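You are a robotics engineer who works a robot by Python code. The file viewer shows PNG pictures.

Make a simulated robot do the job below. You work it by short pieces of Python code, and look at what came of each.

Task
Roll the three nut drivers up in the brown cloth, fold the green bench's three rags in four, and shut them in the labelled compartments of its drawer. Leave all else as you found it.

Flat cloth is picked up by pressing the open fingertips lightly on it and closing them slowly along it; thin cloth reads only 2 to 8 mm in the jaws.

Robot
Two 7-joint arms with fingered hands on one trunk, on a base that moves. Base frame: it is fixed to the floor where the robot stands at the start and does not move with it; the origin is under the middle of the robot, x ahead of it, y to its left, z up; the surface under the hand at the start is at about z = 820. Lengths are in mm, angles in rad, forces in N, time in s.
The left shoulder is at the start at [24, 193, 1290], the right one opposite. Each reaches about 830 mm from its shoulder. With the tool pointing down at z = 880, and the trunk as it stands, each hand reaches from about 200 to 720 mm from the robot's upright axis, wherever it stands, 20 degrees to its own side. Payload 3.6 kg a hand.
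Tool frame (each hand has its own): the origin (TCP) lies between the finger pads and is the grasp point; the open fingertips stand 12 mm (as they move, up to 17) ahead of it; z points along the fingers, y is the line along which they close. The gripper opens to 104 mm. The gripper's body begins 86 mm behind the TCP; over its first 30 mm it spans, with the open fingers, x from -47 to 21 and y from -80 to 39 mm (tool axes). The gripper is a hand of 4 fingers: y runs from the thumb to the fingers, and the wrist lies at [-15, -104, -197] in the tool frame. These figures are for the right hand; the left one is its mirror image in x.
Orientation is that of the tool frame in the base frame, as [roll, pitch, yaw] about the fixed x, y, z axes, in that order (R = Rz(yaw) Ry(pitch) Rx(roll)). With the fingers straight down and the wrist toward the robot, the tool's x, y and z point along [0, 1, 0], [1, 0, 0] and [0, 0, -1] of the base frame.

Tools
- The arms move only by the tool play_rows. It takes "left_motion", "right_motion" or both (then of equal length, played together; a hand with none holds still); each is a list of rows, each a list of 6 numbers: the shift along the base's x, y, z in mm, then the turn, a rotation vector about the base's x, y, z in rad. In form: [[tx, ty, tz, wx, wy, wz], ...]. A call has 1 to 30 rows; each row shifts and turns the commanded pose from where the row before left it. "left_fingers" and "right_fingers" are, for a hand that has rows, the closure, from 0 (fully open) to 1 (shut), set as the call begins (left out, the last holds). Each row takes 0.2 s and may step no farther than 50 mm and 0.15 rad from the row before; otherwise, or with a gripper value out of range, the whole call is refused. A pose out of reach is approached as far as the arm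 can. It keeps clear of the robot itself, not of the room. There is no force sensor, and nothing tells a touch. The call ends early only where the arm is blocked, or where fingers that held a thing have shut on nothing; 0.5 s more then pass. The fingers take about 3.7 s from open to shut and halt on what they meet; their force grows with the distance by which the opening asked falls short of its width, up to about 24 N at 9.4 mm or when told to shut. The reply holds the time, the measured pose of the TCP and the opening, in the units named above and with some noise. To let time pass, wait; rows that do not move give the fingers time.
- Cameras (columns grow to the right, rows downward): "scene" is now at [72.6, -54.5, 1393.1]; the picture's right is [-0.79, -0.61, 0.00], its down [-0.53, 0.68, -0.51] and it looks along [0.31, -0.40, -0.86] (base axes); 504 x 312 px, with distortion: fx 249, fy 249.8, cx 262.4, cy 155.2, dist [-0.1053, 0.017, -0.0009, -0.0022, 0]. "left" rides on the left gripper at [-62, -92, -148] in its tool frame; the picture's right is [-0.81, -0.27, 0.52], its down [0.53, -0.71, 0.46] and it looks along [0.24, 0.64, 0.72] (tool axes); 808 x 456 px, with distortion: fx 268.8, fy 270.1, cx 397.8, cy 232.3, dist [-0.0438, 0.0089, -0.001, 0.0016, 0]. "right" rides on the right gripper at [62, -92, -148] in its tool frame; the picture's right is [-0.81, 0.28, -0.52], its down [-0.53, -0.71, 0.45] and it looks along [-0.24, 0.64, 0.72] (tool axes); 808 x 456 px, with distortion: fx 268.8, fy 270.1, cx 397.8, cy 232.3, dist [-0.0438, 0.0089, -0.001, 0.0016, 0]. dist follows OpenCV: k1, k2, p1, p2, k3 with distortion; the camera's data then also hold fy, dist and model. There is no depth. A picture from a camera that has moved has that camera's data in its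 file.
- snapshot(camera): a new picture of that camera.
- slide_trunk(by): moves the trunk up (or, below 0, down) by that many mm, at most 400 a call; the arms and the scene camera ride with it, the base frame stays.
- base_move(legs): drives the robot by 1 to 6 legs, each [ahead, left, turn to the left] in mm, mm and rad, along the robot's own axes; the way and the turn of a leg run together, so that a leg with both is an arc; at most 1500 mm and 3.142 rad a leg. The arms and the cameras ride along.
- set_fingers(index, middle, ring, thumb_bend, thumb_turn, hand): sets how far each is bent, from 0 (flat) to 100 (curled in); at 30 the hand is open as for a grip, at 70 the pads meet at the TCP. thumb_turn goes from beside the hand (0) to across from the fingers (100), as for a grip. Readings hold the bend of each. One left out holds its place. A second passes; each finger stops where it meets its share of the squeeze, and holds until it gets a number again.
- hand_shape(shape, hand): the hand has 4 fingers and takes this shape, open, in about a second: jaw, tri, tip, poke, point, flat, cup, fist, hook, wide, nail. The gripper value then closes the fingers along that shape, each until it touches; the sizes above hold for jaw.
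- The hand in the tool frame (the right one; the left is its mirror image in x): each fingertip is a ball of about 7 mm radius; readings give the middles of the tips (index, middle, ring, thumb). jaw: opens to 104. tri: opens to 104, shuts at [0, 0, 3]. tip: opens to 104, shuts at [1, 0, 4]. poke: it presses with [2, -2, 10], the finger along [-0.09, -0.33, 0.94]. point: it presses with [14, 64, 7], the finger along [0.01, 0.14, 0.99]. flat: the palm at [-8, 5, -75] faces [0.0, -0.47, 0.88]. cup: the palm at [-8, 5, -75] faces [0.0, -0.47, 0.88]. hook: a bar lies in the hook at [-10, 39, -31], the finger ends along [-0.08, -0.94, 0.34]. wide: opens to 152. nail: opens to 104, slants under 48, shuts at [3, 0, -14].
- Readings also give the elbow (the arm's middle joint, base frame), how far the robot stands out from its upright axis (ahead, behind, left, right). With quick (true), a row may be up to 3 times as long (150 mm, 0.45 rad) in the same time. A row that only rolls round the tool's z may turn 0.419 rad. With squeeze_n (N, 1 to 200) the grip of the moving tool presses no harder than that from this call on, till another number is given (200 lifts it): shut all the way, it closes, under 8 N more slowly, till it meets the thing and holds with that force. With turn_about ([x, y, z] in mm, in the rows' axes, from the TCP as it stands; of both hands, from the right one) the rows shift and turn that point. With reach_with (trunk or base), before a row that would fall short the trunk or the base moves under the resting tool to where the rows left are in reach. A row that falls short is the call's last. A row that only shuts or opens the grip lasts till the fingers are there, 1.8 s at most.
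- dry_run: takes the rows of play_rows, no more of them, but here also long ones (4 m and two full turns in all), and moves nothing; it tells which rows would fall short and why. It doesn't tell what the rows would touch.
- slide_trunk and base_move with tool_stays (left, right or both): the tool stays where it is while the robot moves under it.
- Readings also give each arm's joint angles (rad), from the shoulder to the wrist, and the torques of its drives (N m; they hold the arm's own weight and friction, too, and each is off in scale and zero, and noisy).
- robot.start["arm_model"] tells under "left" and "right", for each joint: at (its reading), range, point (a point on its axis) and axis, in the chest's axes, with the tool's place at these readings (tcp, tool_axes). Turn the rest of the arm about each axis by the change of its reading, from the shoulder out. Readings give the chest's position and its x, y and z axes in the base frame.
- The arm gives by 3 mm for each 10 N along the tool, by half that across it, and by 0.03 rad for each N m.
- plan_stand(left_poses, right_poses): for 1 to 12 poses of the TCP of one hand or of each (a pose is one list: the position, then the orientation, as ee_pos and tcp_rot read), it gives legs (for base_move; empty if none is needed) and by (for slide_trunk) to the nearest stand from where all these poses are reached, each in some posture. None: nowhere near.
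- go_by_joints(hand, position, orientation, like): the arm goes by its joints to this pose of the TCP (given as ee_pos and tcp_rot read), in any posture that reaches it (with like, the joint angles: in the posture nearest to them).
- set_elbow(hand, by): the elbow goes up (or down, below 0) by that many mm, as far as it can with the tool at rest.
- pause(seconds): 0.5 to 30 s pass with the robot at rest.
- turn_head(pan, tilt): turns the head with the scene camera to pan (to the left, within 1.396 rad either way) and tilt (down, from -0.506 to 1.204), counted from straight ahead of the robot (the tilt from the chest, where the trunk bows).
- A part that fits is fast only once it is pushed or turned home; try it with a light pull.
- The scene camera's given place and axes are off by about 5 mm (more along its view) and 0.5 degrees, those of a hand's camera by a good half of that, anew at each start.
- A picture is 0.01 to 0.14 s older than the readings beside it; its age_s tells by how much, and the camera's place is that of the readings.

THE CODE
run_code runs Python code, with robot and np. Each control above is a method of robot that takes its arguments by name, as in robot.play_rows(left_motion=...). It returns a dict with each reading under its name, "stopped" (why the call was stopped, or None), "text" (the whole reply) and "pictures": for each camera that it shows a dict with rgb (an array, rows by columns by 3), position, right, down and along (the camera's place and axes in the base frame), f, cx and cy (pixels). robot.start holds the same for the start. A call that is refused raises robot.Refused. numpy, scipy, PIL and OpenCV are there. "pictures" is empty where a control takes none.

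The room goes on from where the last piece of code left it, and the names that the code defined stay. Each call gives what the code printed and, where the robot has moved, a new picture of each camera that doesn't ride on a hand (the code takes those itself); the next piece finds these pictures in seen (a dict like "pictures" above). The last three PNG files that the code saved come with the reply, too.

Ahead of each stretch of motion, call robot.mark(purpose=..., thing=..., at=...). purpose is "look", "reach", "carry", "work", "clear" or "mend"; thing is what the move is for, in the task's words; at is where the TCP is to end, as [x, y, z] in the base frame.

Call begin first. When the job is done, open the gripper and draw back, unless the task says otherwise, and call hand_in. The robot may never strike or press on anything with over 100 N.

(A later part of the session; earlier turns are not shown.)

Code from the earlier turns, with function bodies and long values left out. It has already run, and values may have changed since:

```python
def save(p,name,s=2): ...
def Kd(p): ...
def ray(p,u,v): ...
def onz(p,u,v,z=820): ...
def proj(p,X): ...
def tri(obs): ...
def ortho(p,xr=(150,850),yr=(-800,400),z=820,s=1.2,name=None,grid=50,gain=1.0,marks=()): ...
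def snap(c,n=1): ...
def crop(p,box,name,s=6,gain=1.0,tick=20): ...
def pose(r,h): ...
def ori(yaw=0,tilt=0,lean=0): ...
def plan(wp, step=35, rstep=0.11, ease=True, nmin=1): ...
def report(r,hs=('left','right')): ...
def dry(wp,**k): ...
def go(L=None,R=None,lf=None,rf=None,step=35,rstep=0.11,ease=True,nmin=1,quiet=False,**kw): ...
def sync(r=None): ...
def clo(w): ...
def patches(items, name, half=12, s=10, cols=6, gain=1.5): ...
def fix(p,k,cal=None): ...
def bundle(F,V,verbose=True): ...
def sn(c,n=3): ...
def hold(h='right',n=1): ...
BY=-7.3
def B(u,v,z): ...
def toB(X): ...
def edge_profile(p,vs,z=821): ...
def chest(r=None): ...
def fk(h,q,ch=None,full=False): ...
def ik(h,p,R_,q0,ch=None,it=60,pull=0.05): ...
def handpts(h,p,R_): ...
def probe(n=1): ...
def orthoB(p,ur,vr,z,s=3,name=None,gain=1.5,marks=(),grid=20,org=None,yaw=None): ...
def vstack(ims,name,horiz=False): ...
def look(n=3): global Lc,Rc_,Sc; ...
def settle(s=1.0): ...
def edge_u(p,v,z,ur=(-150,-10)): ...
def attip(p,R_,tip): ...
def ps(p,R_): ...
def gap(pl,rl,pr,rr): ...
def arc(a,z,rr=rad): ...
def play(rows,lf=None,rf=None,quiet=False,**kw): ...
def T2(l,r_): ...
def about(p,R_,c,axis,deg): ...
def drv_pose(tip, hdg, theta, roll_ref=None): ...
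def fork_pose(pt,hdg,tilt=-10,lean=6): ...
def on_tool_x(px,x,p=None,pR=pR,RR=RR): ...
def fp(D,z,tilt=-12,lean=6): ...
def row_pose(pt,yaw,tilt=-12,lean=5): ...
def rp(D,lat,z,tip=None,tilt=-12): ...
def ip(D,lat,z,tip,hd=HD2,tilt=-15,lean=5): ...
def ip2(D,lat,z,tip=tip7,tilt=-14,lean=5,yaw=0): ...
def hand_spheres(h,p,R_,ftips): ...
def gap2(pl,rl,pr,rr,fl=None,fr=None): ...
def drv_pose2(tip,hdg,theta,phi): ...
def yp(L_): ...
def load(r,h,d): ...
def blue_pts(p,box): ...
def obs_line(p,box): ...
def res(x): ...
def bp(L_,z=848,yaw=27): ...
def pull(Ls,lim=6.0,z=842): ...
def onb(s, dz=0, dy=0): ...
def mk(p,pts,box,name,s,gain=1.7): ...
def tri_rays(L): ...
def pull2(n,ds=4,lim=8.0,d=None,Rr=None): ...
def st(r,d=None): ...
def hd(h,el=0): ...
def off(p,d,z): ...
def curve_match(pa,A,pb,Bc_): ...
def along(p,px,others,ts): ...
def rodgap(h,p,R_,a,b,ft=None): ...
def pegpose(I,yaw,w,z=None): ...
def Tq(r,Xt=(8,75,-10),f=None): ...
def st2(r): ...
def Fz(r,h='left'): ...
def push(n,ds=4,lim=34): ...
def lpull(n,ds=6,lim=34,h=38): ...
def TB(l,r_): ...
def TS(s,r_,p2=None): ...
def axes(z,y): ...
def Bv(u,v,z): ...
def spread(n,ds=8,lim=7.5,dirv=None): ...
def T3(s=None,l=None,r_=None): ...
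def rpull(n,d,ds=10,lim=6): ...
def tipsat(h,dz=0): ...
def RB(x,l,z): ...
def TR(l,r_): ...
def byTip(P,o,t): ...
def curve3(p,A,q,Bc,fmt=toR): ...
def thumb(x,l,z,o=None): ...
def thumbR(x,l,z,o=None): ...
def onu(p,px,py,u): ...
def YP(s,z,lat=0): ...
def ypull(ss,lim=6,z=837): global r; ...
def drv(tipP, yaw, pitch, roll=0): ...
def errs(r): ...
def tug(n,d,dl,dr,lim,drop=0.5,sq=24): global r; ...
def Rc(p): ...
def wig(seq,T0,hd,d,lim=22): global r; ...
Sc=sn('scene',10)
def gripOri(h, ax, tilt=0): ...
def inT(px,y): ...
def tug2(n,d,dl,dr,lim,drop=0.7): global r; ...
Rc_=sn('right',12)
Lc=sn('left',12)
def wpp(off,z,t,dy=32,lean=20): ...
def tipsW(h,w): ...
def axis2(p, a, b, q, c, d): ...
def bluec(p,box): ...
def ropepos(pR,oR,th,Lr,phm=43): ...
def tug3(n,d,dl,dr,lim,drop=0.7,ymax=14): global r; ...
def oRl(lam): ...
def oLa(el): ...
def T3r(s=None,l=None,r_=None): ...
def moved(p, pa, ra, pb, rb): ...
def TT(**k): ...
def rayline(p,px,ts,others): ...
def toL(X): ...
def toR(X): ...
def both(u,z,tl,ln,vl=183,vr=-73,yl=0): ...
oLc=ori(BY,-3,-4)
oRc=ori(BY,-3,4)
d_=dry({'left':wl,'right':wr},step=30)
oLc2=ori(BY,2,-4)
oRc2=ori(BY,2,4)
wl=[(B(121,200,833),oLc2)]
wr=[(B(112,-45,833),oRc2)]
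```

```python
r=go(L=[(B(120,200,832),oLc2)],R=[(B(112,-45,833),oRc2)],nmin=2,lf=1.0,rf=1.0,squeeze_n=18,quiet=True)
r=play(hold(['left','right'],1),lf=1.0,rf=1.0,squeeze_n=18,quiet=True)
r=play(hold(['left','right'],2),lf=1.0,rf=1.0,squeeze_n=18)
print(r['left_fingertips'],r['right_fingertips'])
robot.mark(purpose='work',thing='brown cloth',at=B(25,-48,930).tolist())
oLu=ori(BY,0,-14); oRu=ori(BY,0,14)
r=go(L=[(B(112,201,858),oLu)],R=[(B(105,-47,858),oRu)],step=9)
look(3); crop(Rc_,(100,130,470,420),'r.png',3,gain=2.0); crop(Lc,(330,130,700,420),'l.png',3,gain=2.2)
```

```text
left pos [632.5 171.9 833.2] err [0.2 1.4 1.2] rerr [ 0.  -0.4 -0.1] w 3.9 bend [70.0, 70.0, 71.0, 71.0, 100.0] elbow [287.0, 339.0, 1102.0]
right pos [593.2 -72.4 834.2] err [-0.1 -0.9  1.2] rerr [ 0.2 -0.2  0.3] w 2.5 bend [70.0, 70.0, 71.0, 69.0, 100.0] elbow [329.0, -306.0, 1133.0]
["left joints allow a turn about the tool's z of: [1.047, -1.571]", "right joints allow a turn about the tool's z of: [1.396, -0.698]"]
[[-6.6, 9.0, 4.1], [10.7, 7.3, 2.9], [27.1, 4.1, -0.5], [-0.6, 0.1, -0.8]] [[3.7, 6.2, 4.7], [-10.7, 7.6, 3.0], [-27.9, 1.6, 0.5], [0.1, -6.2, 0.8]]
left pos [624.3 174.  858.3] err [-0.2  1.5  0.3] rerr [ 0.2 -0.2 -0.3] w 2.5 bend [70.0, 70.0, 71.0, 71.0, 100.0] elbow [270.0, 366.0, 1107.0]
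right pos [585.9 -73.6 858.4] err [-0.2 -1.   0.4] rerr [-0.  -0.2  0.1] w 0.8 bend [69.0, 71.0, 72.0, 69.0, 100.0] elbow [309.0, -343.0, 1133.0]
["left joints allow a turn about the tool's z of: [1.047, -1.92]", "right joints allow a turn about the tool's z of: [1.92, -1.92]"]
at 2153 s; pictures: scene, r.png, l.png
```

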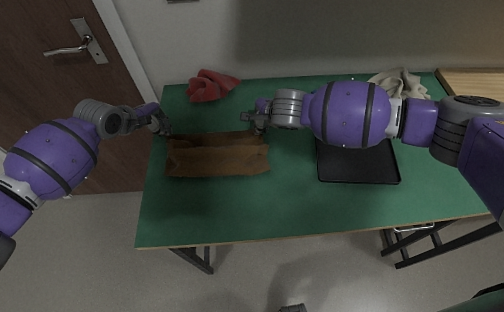

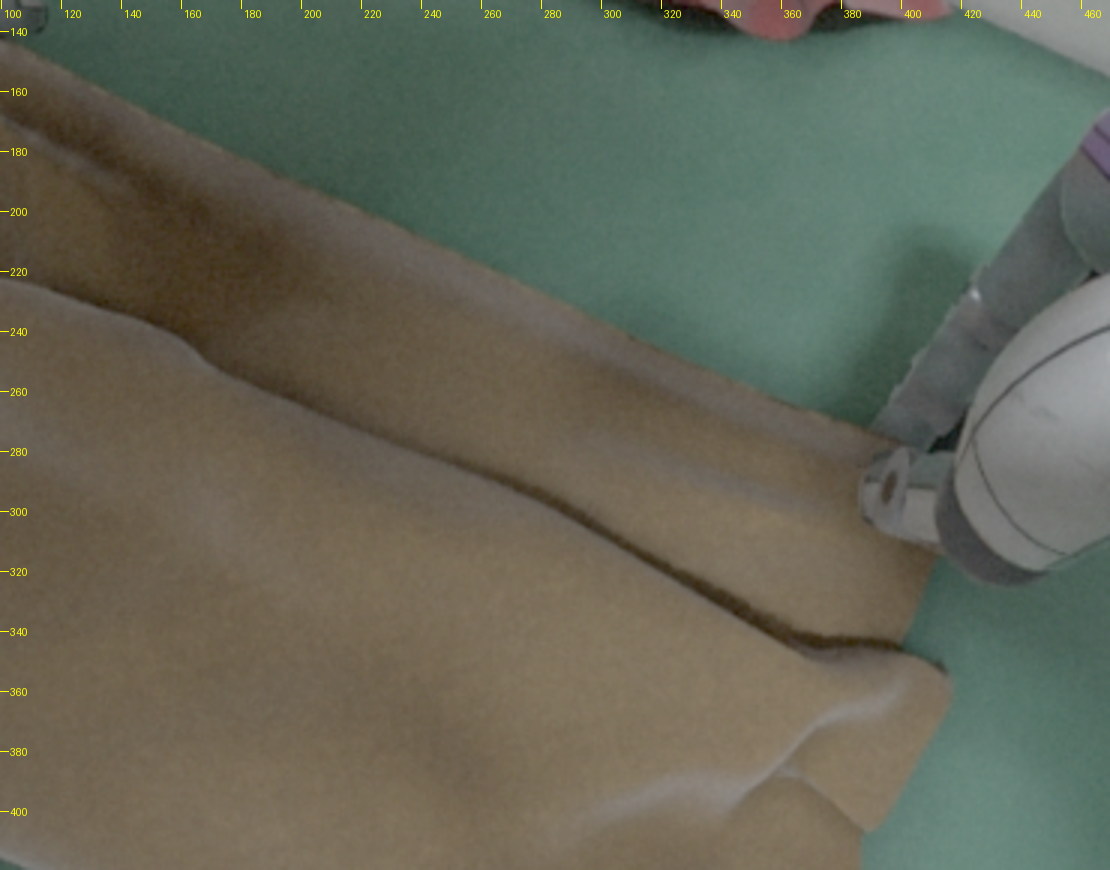

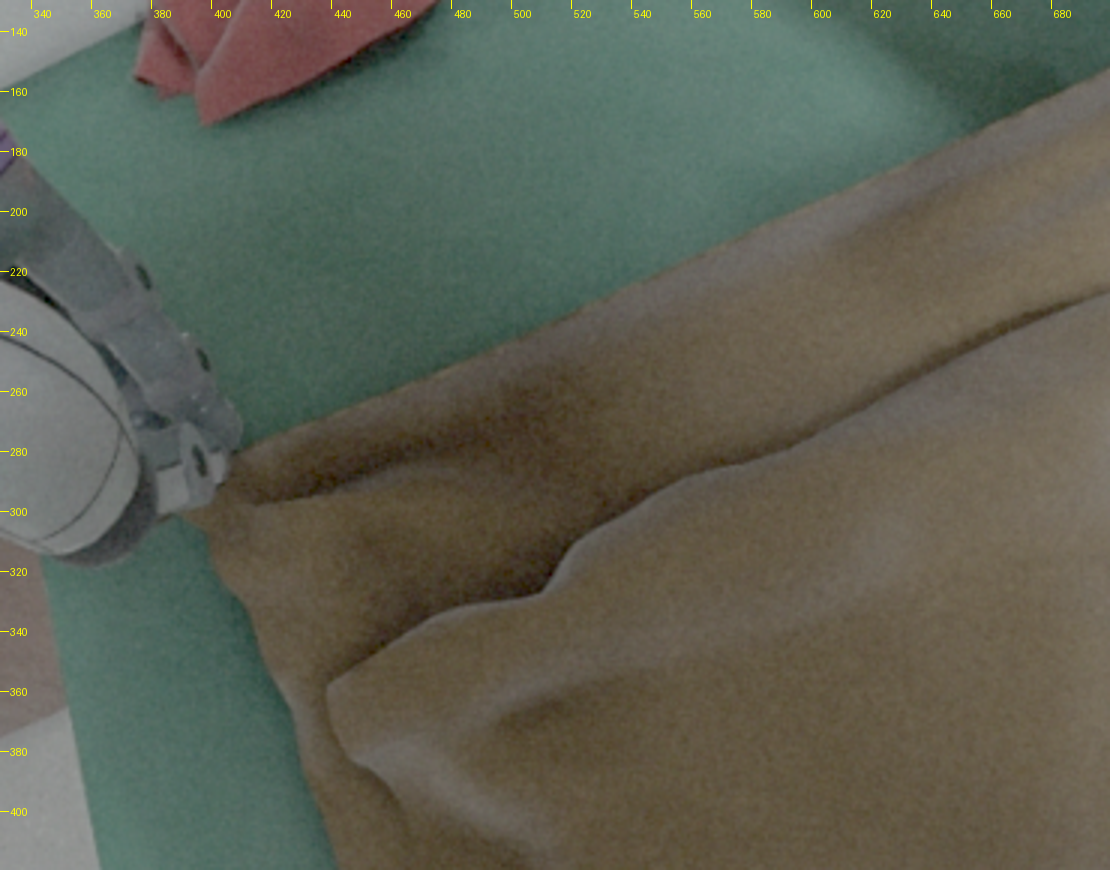

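```python
oLu=ori(BY,-4,-22); oRu=ori(BY,-4,22)
wl=[(B(96,202,883),oLu),(B(72,202,901),oLu),(B(50,202,909),oLu)]
wr=[(B(91,-49,881),oRu),(B(69,-49,898),oRu),(B(48,-49,906),oRu)]
d_=dry({'left':wl,'right':wr},step=30)
if 'every row' in d_['text']:
    r=go(L=wl,R=wr,step=8)
    look(3); crop(Rc_,(80,150,470,440),'r.png',3,gain=2.0); crop(Lc,(330,150,720,440),'l.png',3,gain=2.2); orthoB(Sc,(-100,180),(-140,250),835,2,'s.png')
```

```text
dry 4 every row is in reach
left fingertips at the last pose, as now bent (base frame): [[569.0, 175.0, 909.0], [572.0, 191.0, 902.0], [570.0, 207.0, 899.0], [563.0, 183.0, 909.0]]
right fingertips at the last pose, as now bent (base frame): [[535.0, -66.0, 904.0], [534.0, -78.0, 900.0], [527.0, -94.0, 896.0], [522.0, -68.0, 903.0]]
left pos [563.3 182.8 908.4] err [ 0.1  1.4 -0.6] rerr [-0. -0. -0.] w 2.5 bend [70.0, 70.0, 71.0, 72.0, 100.0] elbow [212.0, 428.0, 1128.0]
right pos [529.2 -67.8 906.1] err [-0.1 -0.5  0.1] rerr [-0.  -0.4 -0. ] w 0.8 bend [69.0, 71.0, 72.0, 69.0, 100.0] elbow [270.0, -391.0, 1134.0]
["left joints allow a turn about the tool's z of: [0.175, -2.967]", "right joints allow a turn about the tool's z of: [2.094, -6.109]"]
at 2155 s; pictures: scene, r.png, l.png, s.png
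```

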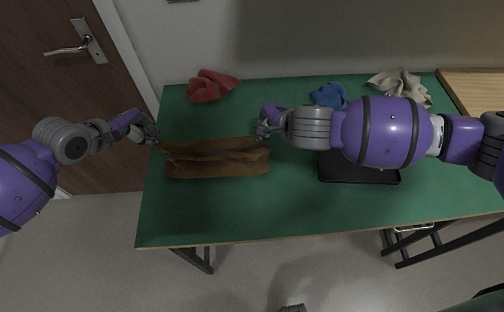

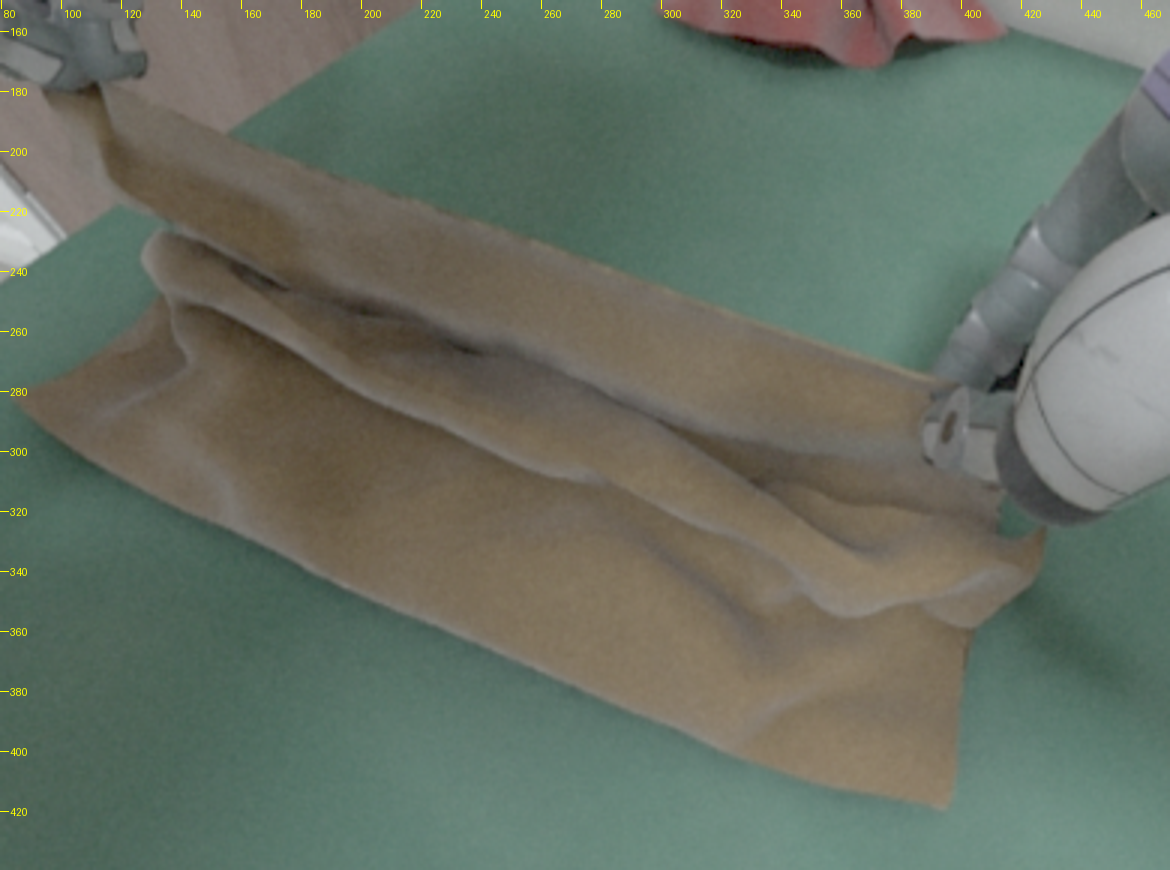

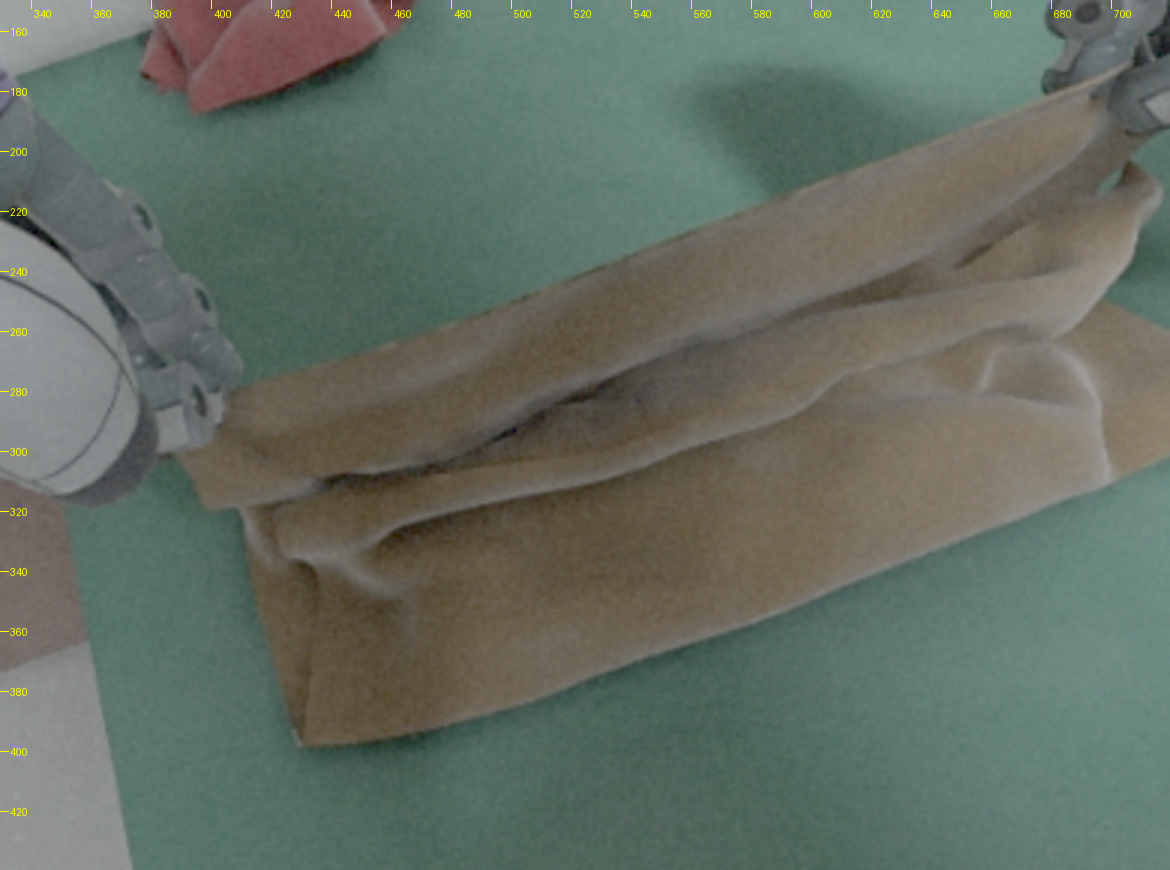

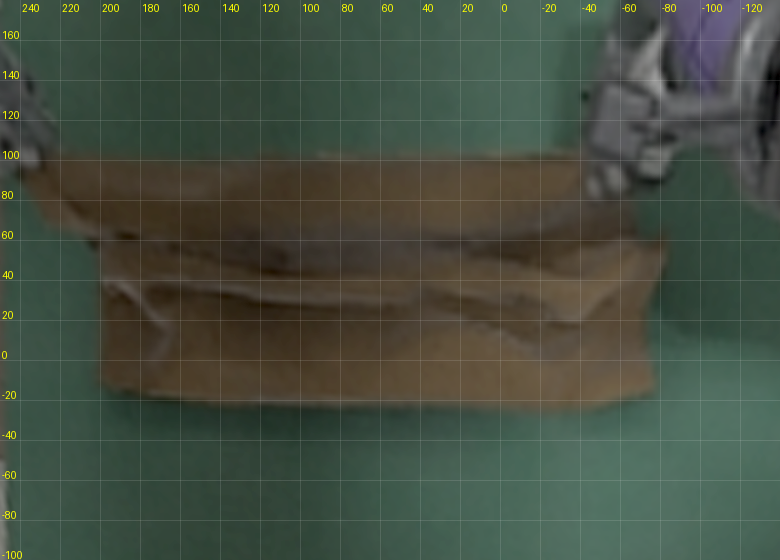

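```python
wl=[(B(36,202,921),oLu),(B(24,202,929),oLu)]
wr=[(B(36,-49,918),oRu),(B(24,-49,926),oRu)]
d_=dry({'left':wl,'right':wr},step=30)
if 'every row' in d_['text']:
    r=go(L=wl,R=wr,step=6)
    look(3); crop(Rc_,(80,150,470,440),'r.png',3,gain=2.0); crop(Lc,(330,150,720,440),'l.png',3,gain=2.2); orthoB(Sc,(-100,180),(-140,250),835,2,'s.png')
```

```text
dry 2 every row is in reach
left fingertips at the last pose, as now bent (base frame): [[543.0, 180.0, 928.0], [546.0, 194.0, 922.0], [544.0, 211.0, 919.0], [537.0, 186.0, 929.0]]
right fingertips at the last pose, as now bent (base frame): [[511.0, -63.0, 924.0], [510.0, -75.0, 920.0], [503.0, -91.0, 916.0], [498.0, -65.0, 924.0]]
left pos [537.  185.8 928.7] err [-0.4  1.1 -0.3] rerr [-0. -0. -0.] w 2.5 bend [70.0, 70.0, 71.0, 72.0, 100.0] elbow [194.0, 446.0, 1141.0]
right pos [505.1 -65.2 925.5] err [-0.4 -0.9 -0.5] rerr [-0.  -0.3  0. ] w 0.8 bend [69.0, 71.0, 72.0, 69.0, 100.0] elbow [265.0, -400.0, 1141.0]
["left joints allow a turn about the tool's z of: [0.175, -2.618]", "right joints allow a turn about the tool's z of: [1.92, -6.109]"]
at 2157 s; pictures: scene, r.png, l.png, s.png
```

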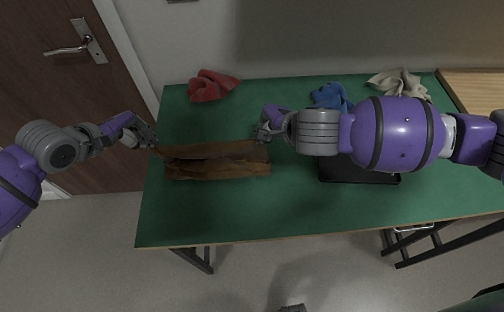

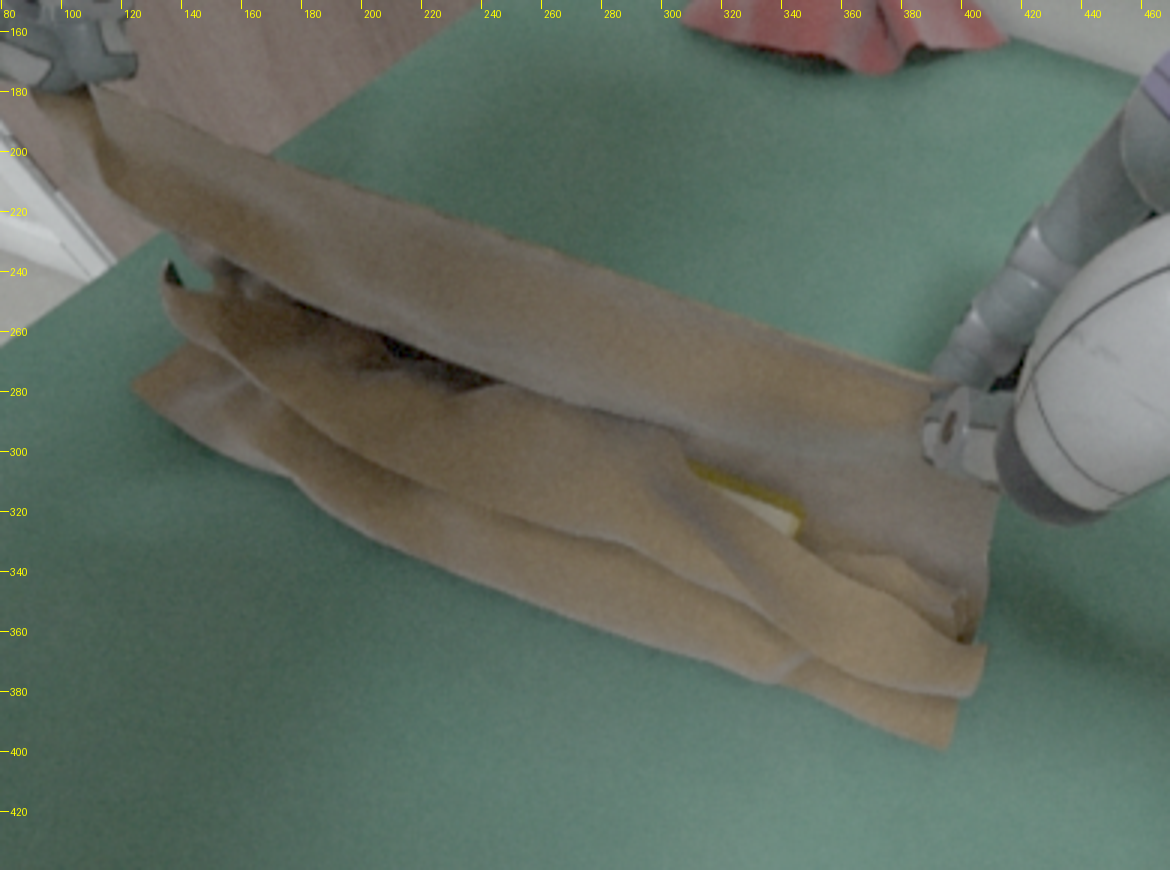

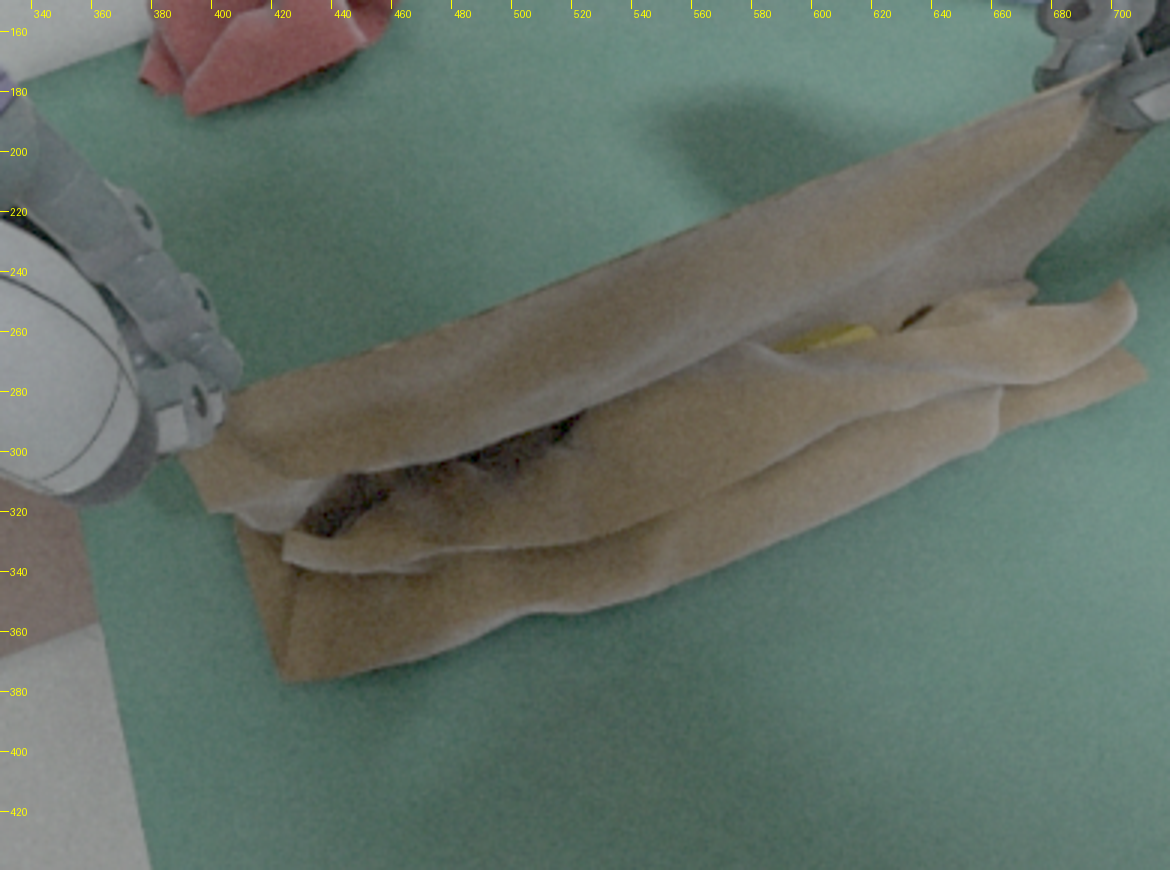

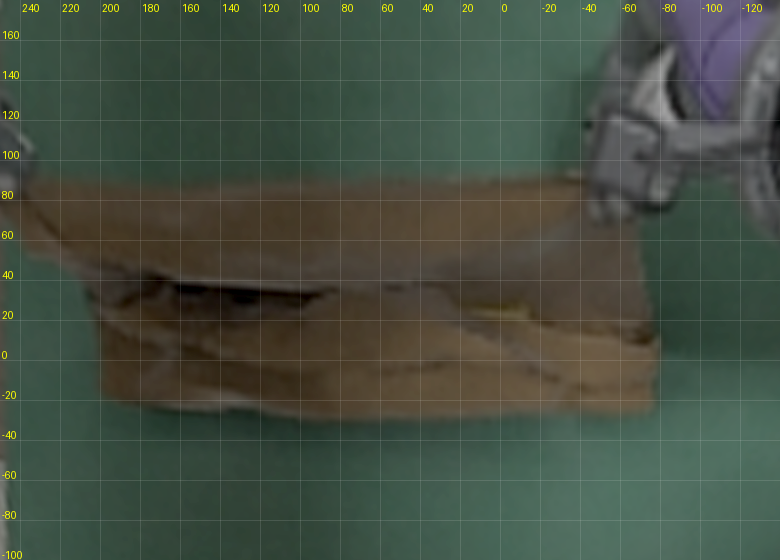

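```python
def pr(u,z,tl,ln,dz=-2,vl=202,vr=-49): return (B(u,vl,z),ori(BY,tl,-ln)),(B(u,vr,z+dz),ori(BY,tl,ln))
path=[pr(2,921,-8,22),pr(-22,907,-14,20),pr(-40,886,-19,17),pr(-48,868,-22,14,-1)]
d_=dry({'left':[p[0] for p in path],'right':[p[1] for p in path]},step=30)
if 'every row' in d_['text']:
    r=go(L=[p[0] for p in path],R=[p[1] for p in path],step=8)
    look(3); crop(Rc_,(80,130,470,400),'r.png',3,gain=2.0); crop(Lc,(330,130,720,400),'l.png',3,gain=2.2); orthoB(Sc,(-100,120),(-140,250),845,2,'s.png')
```

```text
dry 4 every row is in reach
left fingertips at the last pose, as now bent (base frame): [[472.0, 189.0, 869.0], [475.0, 204.0, 865.0], [474.0, 221.0, 863.0], [466.0, 195.0, 868.0]]
right fingertips at the last pose, as now bent (base frame): [[441.0, -54.0, 866.0], [440.0, -67.0, 864.0], [434.0, -84.0, 861.0], [428.0, -56.0, 863.0]]
left pos [465.1 194.9 866.9] err [-0.9  1.  -1.1] rerr [ 0.1 -0.2 -0.1] w 2.5 bend [70.0, 70.0, 71.0, 72.0, 100.0] elbow [75.0, 431.0, 1083.0]
right pos [433.4 -55.5 866.9] err [-0.7 -0.4 -0.1] rerr [-0.   0.1  0.2] w 0.8 bend [69.0, 71.0, 72.0, 69.0, 100.0] elbow [221.0, -374.0, 1074.0]
["left joints allow a turn about the tool's z of: [5.061, -2.443]", "right joints allow a turn about the tool's z of: [1.571, -5.76]"]
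at 2161 s; pictures: scene, r.png, l.png, s.png
```

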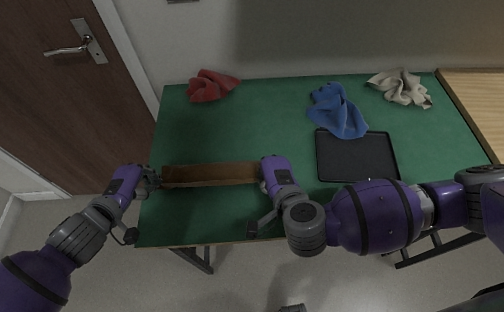

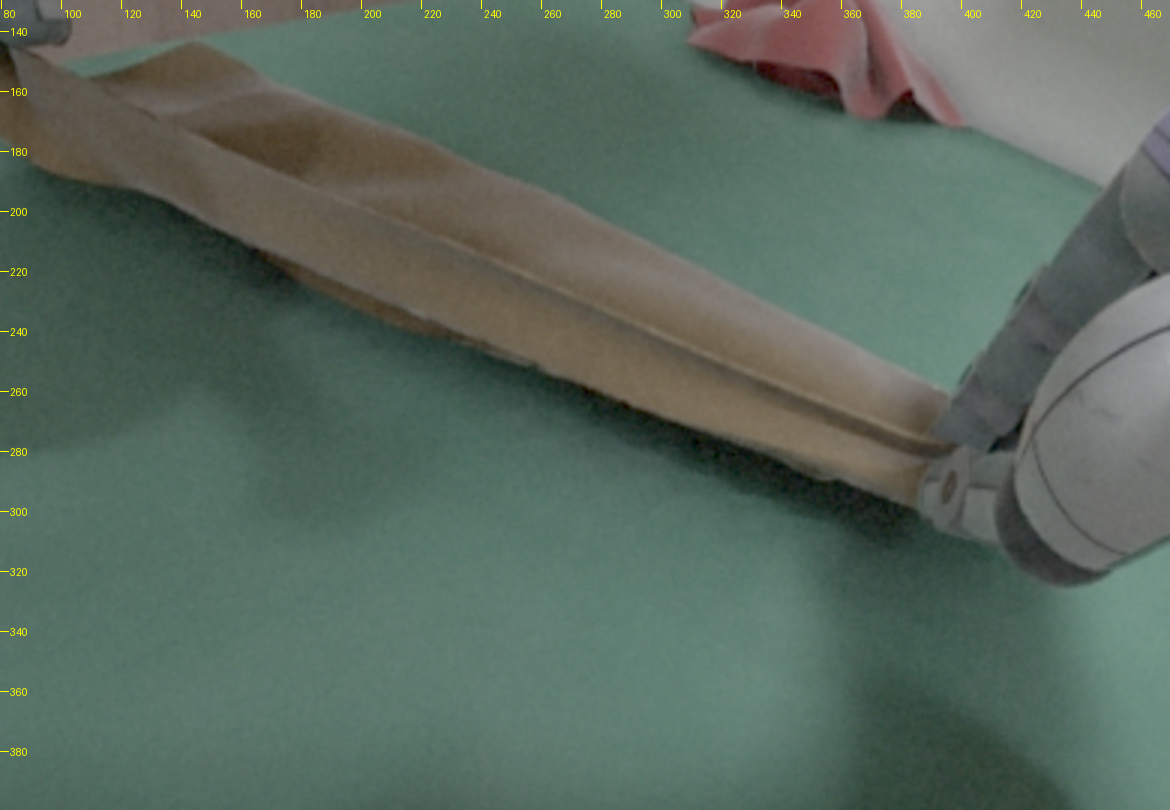

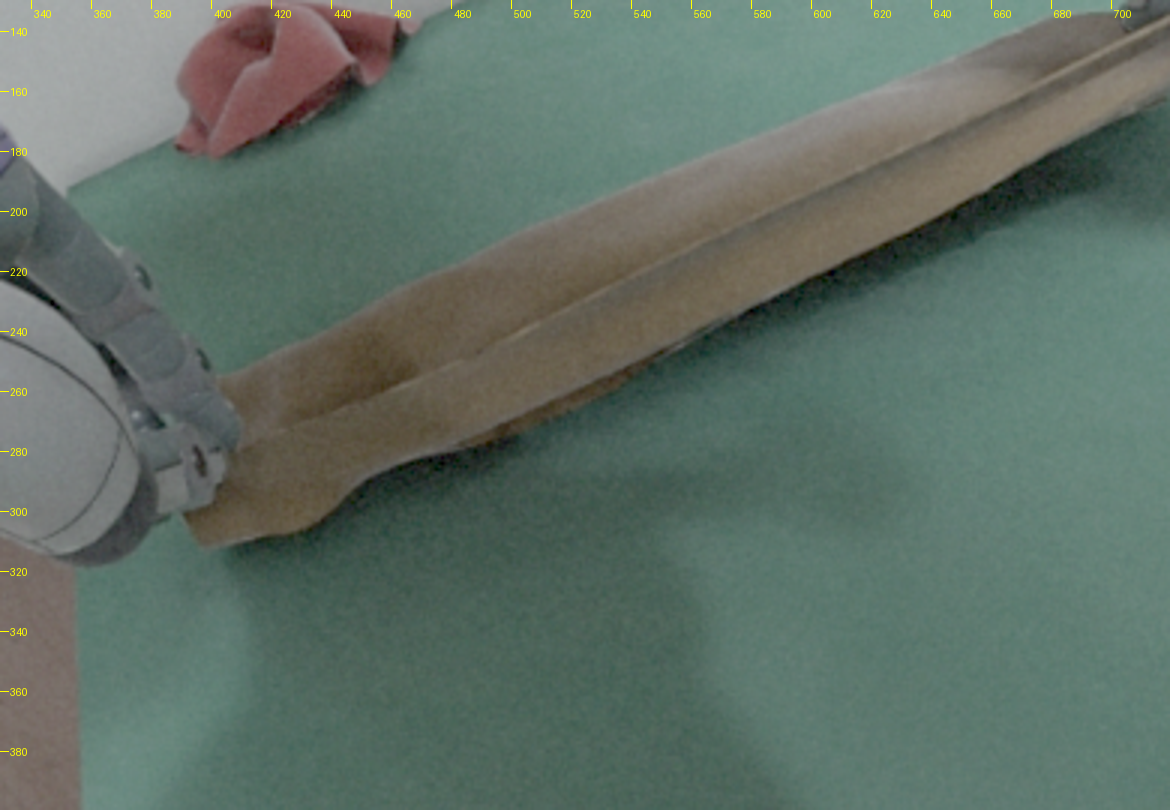

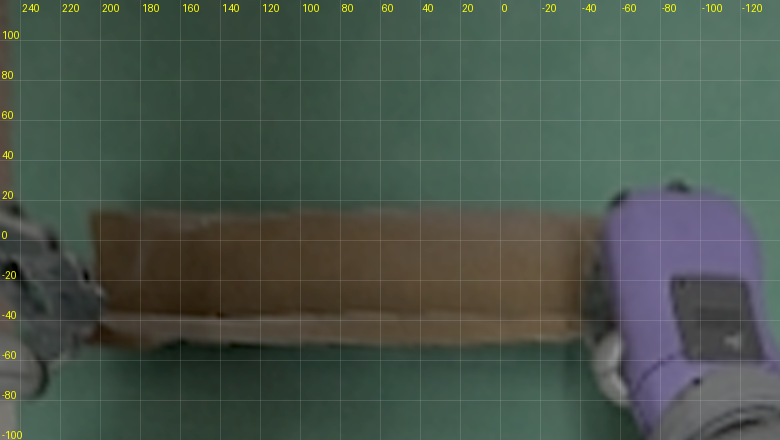

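```python
path=[pr(-53,852,-25,11,0),pr(-53,837,-26,8,0)]
d_=dry({'left':[p[0] for p in path],'right':[p[1] for p in path]},step=30)
if 'every row' in d_['text']:
    r=go(L=[p[0] for p in path],R=[p[1] for p in path],step=6)
    look(3); crop(Rc_,(60,110,470,350),'r.png',3,gain=2.0); crop(Lc,(330,100,760,350),'l.png',3,gain=2.2); orthoB(Sc,(-100,120),(-140,250),840,2,'s.png')
```

```text
dry 2 every row is in reach
left fingertips at the last pose, as now bent (base frame): [[467.0, 190.0, 838.0], [470.0, 205.0, 836.0], [468.0, 222.0, 835.0], [461.0, 196.0, 837.0]]
right fingertips at the last pose, as now bent (base frame): [[436.0, -54.0, 837.0], [435.0, -67.0, 836.0], [428.0, -84.0, 834.0], [423.0, -56.0, 832.0]]
left pos [460.6 195.8 836.8] err [-0.4  1.3 -0.2] rerr [ 0.1 -0.  -0.3] w 2.0 bend [70.0, 71.0, 71.0, 73.0, 100.0] elbow [48.0, 396.0, 1050.0]
right pos [428.6 -55.3 837.5] err [-0.5 -0.8  0.5] rerr [ 0.1 -0.2  0.1] w 0.8 bend [69.0, 71.0, 72.0, 69.0, 100.0] elbow [214.0, -350.0, 1050.0]
["left joints allow a turn about the tool's z of: [5.061, -1.222]", "right joints allow a turn about the tool's z of: [1.92, -2.094]"]
at 2163 s; pictures: scene, r.png, l.png, s.png
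```

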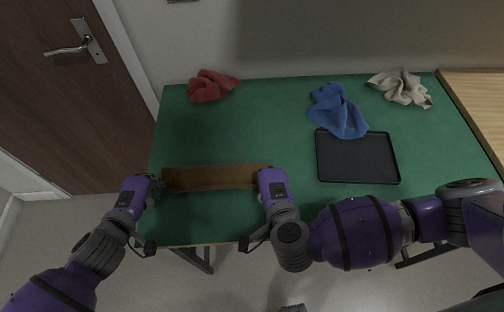

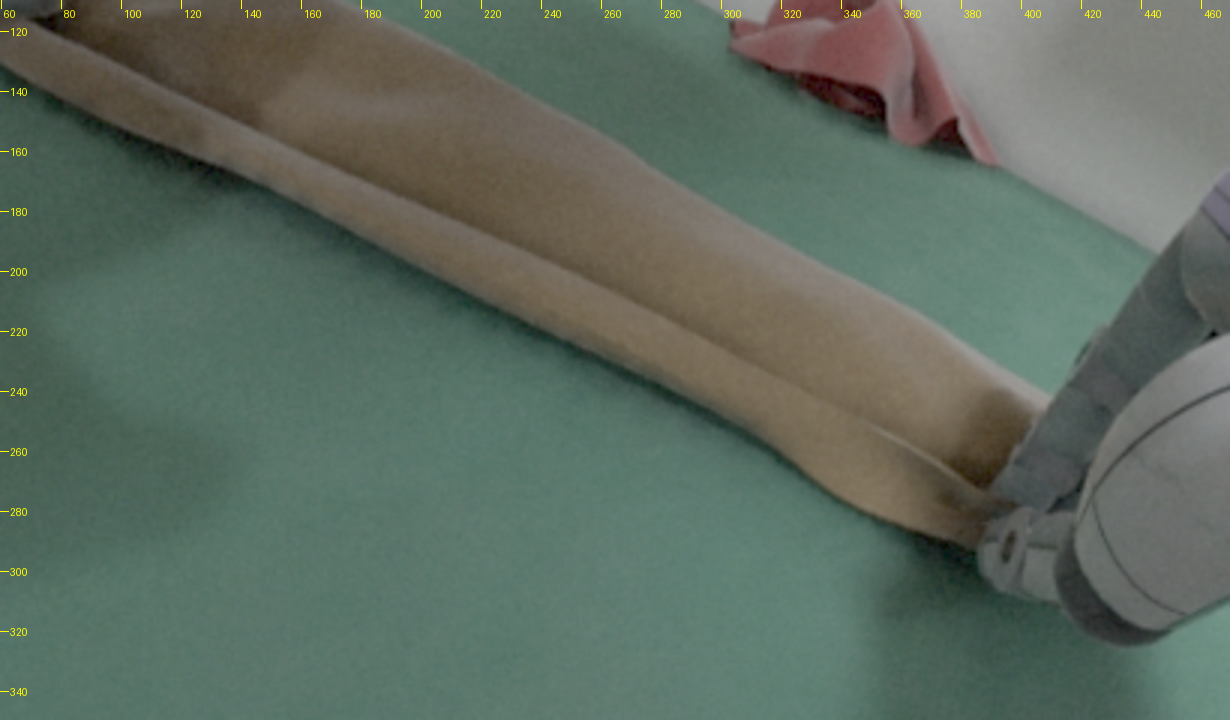

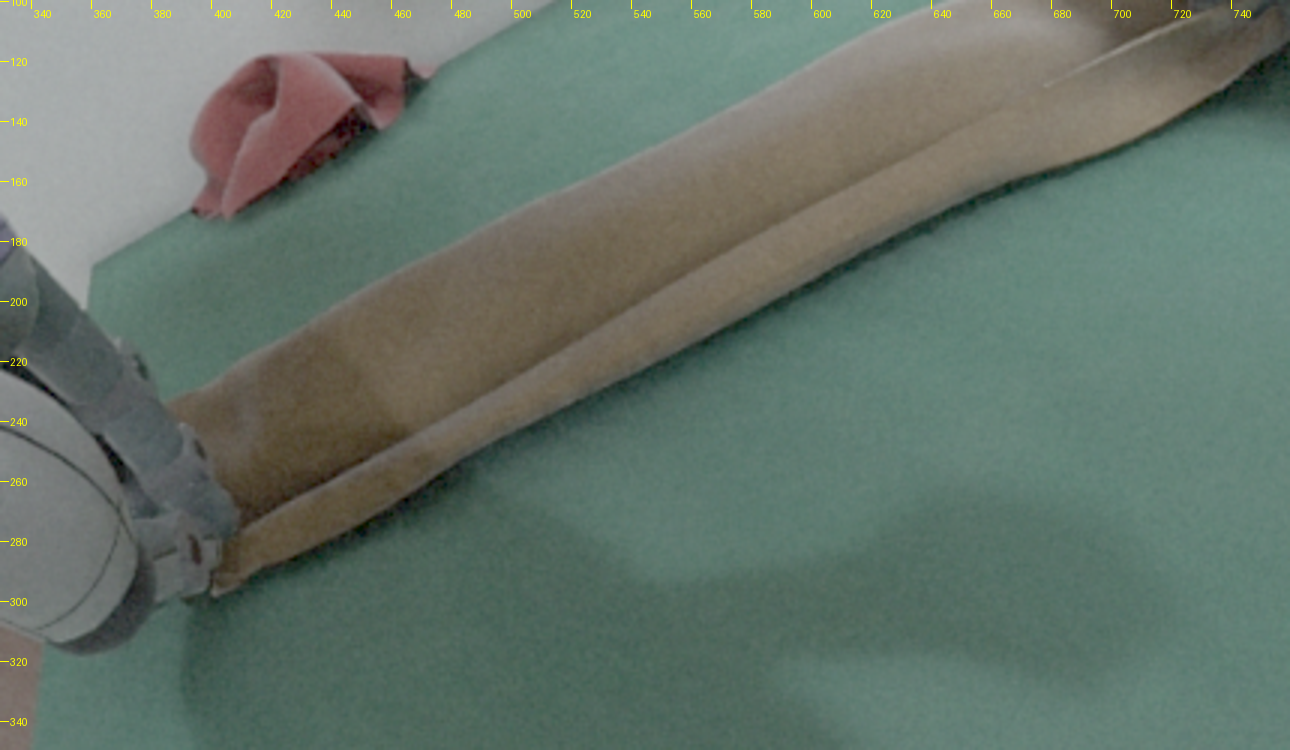

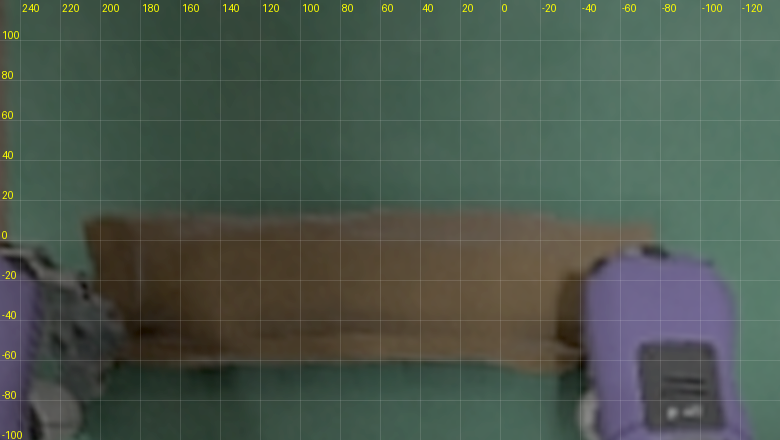

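```python
robot.mark(purpose='clear',thing='brown cloth',at=B(-90,-90,910).tolist())
p0=pr(-49,836,-26,8,0)
r=go(L=[p0[0]],R=[p0[1]],nmin=2,quiet=True)
p1=pr(-57,839,-24,8,0)
r=go(L=[p1[0]],R=[p1[1]],nmin=4,lf=clo(22),rf=clo(22),quiet=True)
path=[pr(-62,858,-22,10,0,208,-56),pr(-80,905,-20,20,0,235,-95)]
d_=dry({'left':[p[0] for p in path],'right':[p[1] for p in path]},step=30)
if 'every row' in d_['text']:
    r=go(L=[p[0] for p in path],R=[p[1] for p in path],step=14,lf=clo(30),rf=clo(30))
    look(4); crop(Rc_,(60,130,470,380),'r.png',3,gain=2.0); crop(Lc,(330,130,760,380),'l.png',3,gain=2.2); orthoB(Sc,(-120,100),(-140,250),835,2,'s.png')
```

```text
dry 4 every row is in reach
left fingertips at the last pose, as now bent (base frame): [[455.0, 223.0, 909.0], [459.0, 239.0, 904.0], [461.0, 255.0, 902.0], [421.0, 234.0, 896.0]]
right fingertips at the last pose, as now bent (base frame): [[414.0, -93.0, 910.0], [415.0, -109.0, 905.0], [413.0, -127.0, 902.0], [380.0, -95.0, 896.0]]
left pos [438.5 232.3 904.5] err [ 0.1  1.6 -0.5] rerr [ 0.2 -0.2  0.1] w 29.1 bend [58.0, 58.0, 59.0, 59.0, 100.0] elbow [64.0, 475.0, 1151.0]
right pos [396.4 -97.9 905.1] err [-0.1 -1.2  0.1] rerr [-0.2 -0.3 -0.2] w 29.7 bend [58.0, 59.0, 59.0, 58.0, 100.0] elbow [187.0, -433.0, 1117.0]
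["left joints allow a turn about the tool's z of: [5.061, -1.92]", "right joints allow a turn about the tool's z of: [1.222, -5.585]"]
at 2166 s; pictures: scene, r.png, l.png, s.png
```

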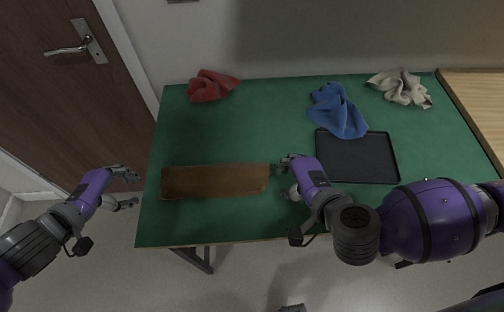

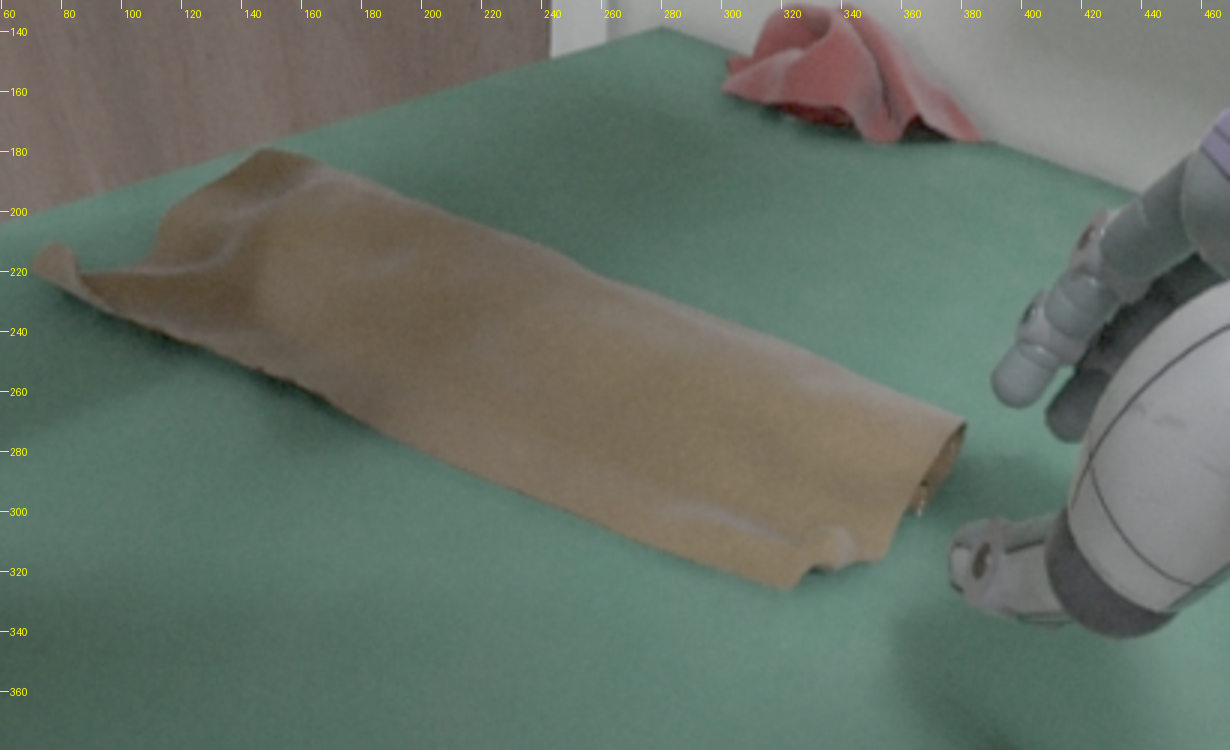

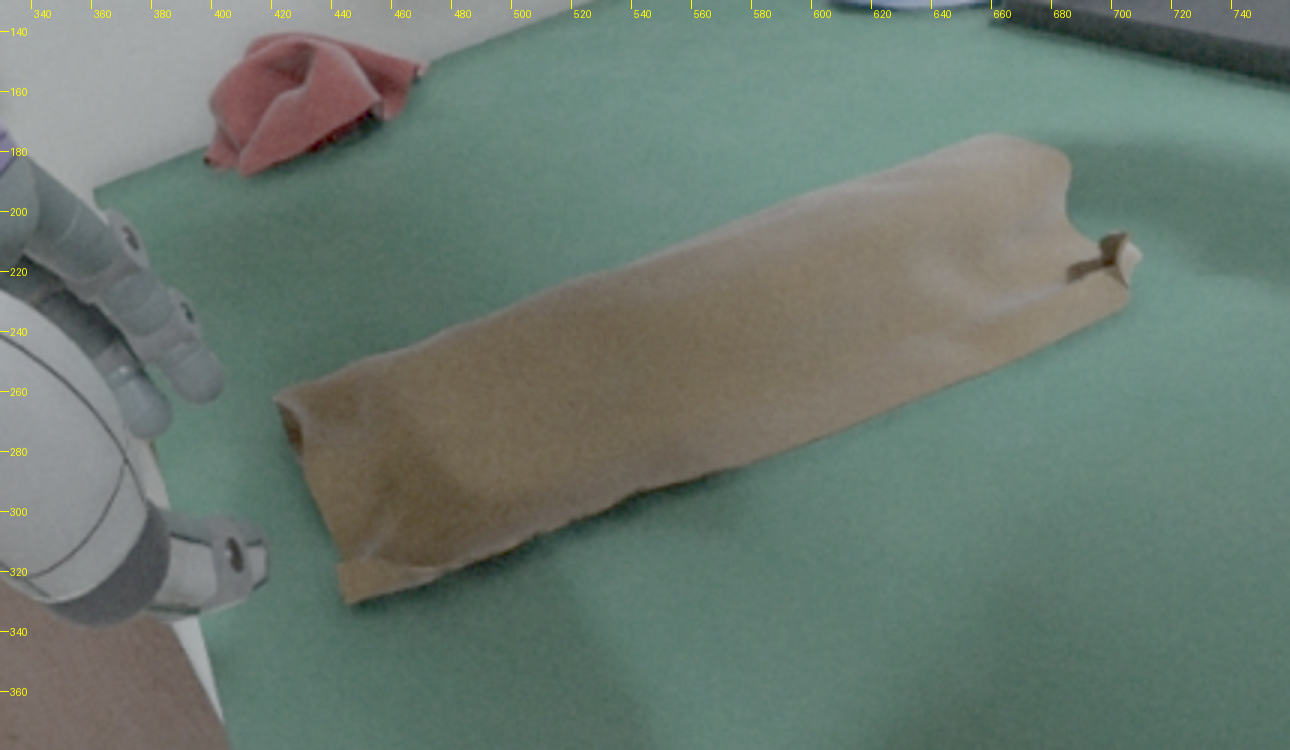

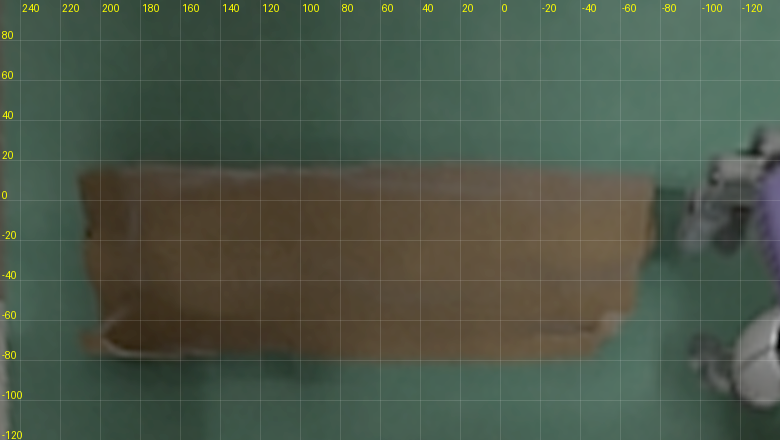

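```python
robot.mark(purpose='reach',thing='brown cloth roll',at=B(-100,75,880).tolist())
r=robot.hand_shape(shape='flat',hand='left'); LAST=r
print(r['text'][:1500])
look(2); save(Lc,'l.png',1); crop(Rc_,(0,60,400,330),'r.png',3,gain=2.0)
```

```text
clock: 2167.4
left_ee_pos: [438.1, 232.0, 904.8]
left_tcp_rot: [2.769, 0.322, 1.32]
left_gripper_width: 96.0
left_shape: flat
left_bend: [3.0, 5.0, 2.0, 33.0, 4.0]
left_fingertips: [[-11.6, 94.3, -22.1], [9.8, 98.4, -11.6], [32.1, 94.7, -20.4], [-45.1, 54.3, -47.5]]
left_joint angles: [-0.089, 1.159, -0.344, 2.084, 0.113, -0.26, 1.196]
left_joint torques: [3.44, 7.1, 6.26, 3.8, 0.14, 0.78, -0.12]
left_elbow: [64.0, 475.0, 1151.0]
right_ee_pos: [396.1, -97.8, 905.4]
right_tcp_rot: [2.767, -0.323, 1.566]
right_gripper_width: 29.7
right_shape: jaw
right_bend: [58.0, 59.0, 59.0, 58.0, 100.0]
right_fingertips: [[5.5, 22.6, 4.0], [-11.2, 21.9, 4.0], [-28.3, 22.5, -0.5], [0.0, -22.1, 3.7]]
right_joint angles: [0.798, 0.969, -1.606, 2.334, -0.538, -1.239, 1.976]
right_joint torques: [5.5, 5.12, 2.97, 4.79, -0.91, 0.12, -0.11]
right_elbow: [187.0, -433.0, 1117.0]
trunk travel left (down, up): [-509.0, 28.0]
robot x, y, heading: [55.7, -4.3, -0.001]
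stands out: [490.0, 260.0, 550.0, 500.0]
chest position: [61.1, 0.0, 1291.7]
chest axes: [[0.9727, -0.0001, -0.2321], [0.0001, 1.0, 0.0], [0.2321, 0.0, 0.9727]]
head pan, tilt: [-0.201, 1.0]
at 2167 s; pictures: scene, l.png, r.png
```

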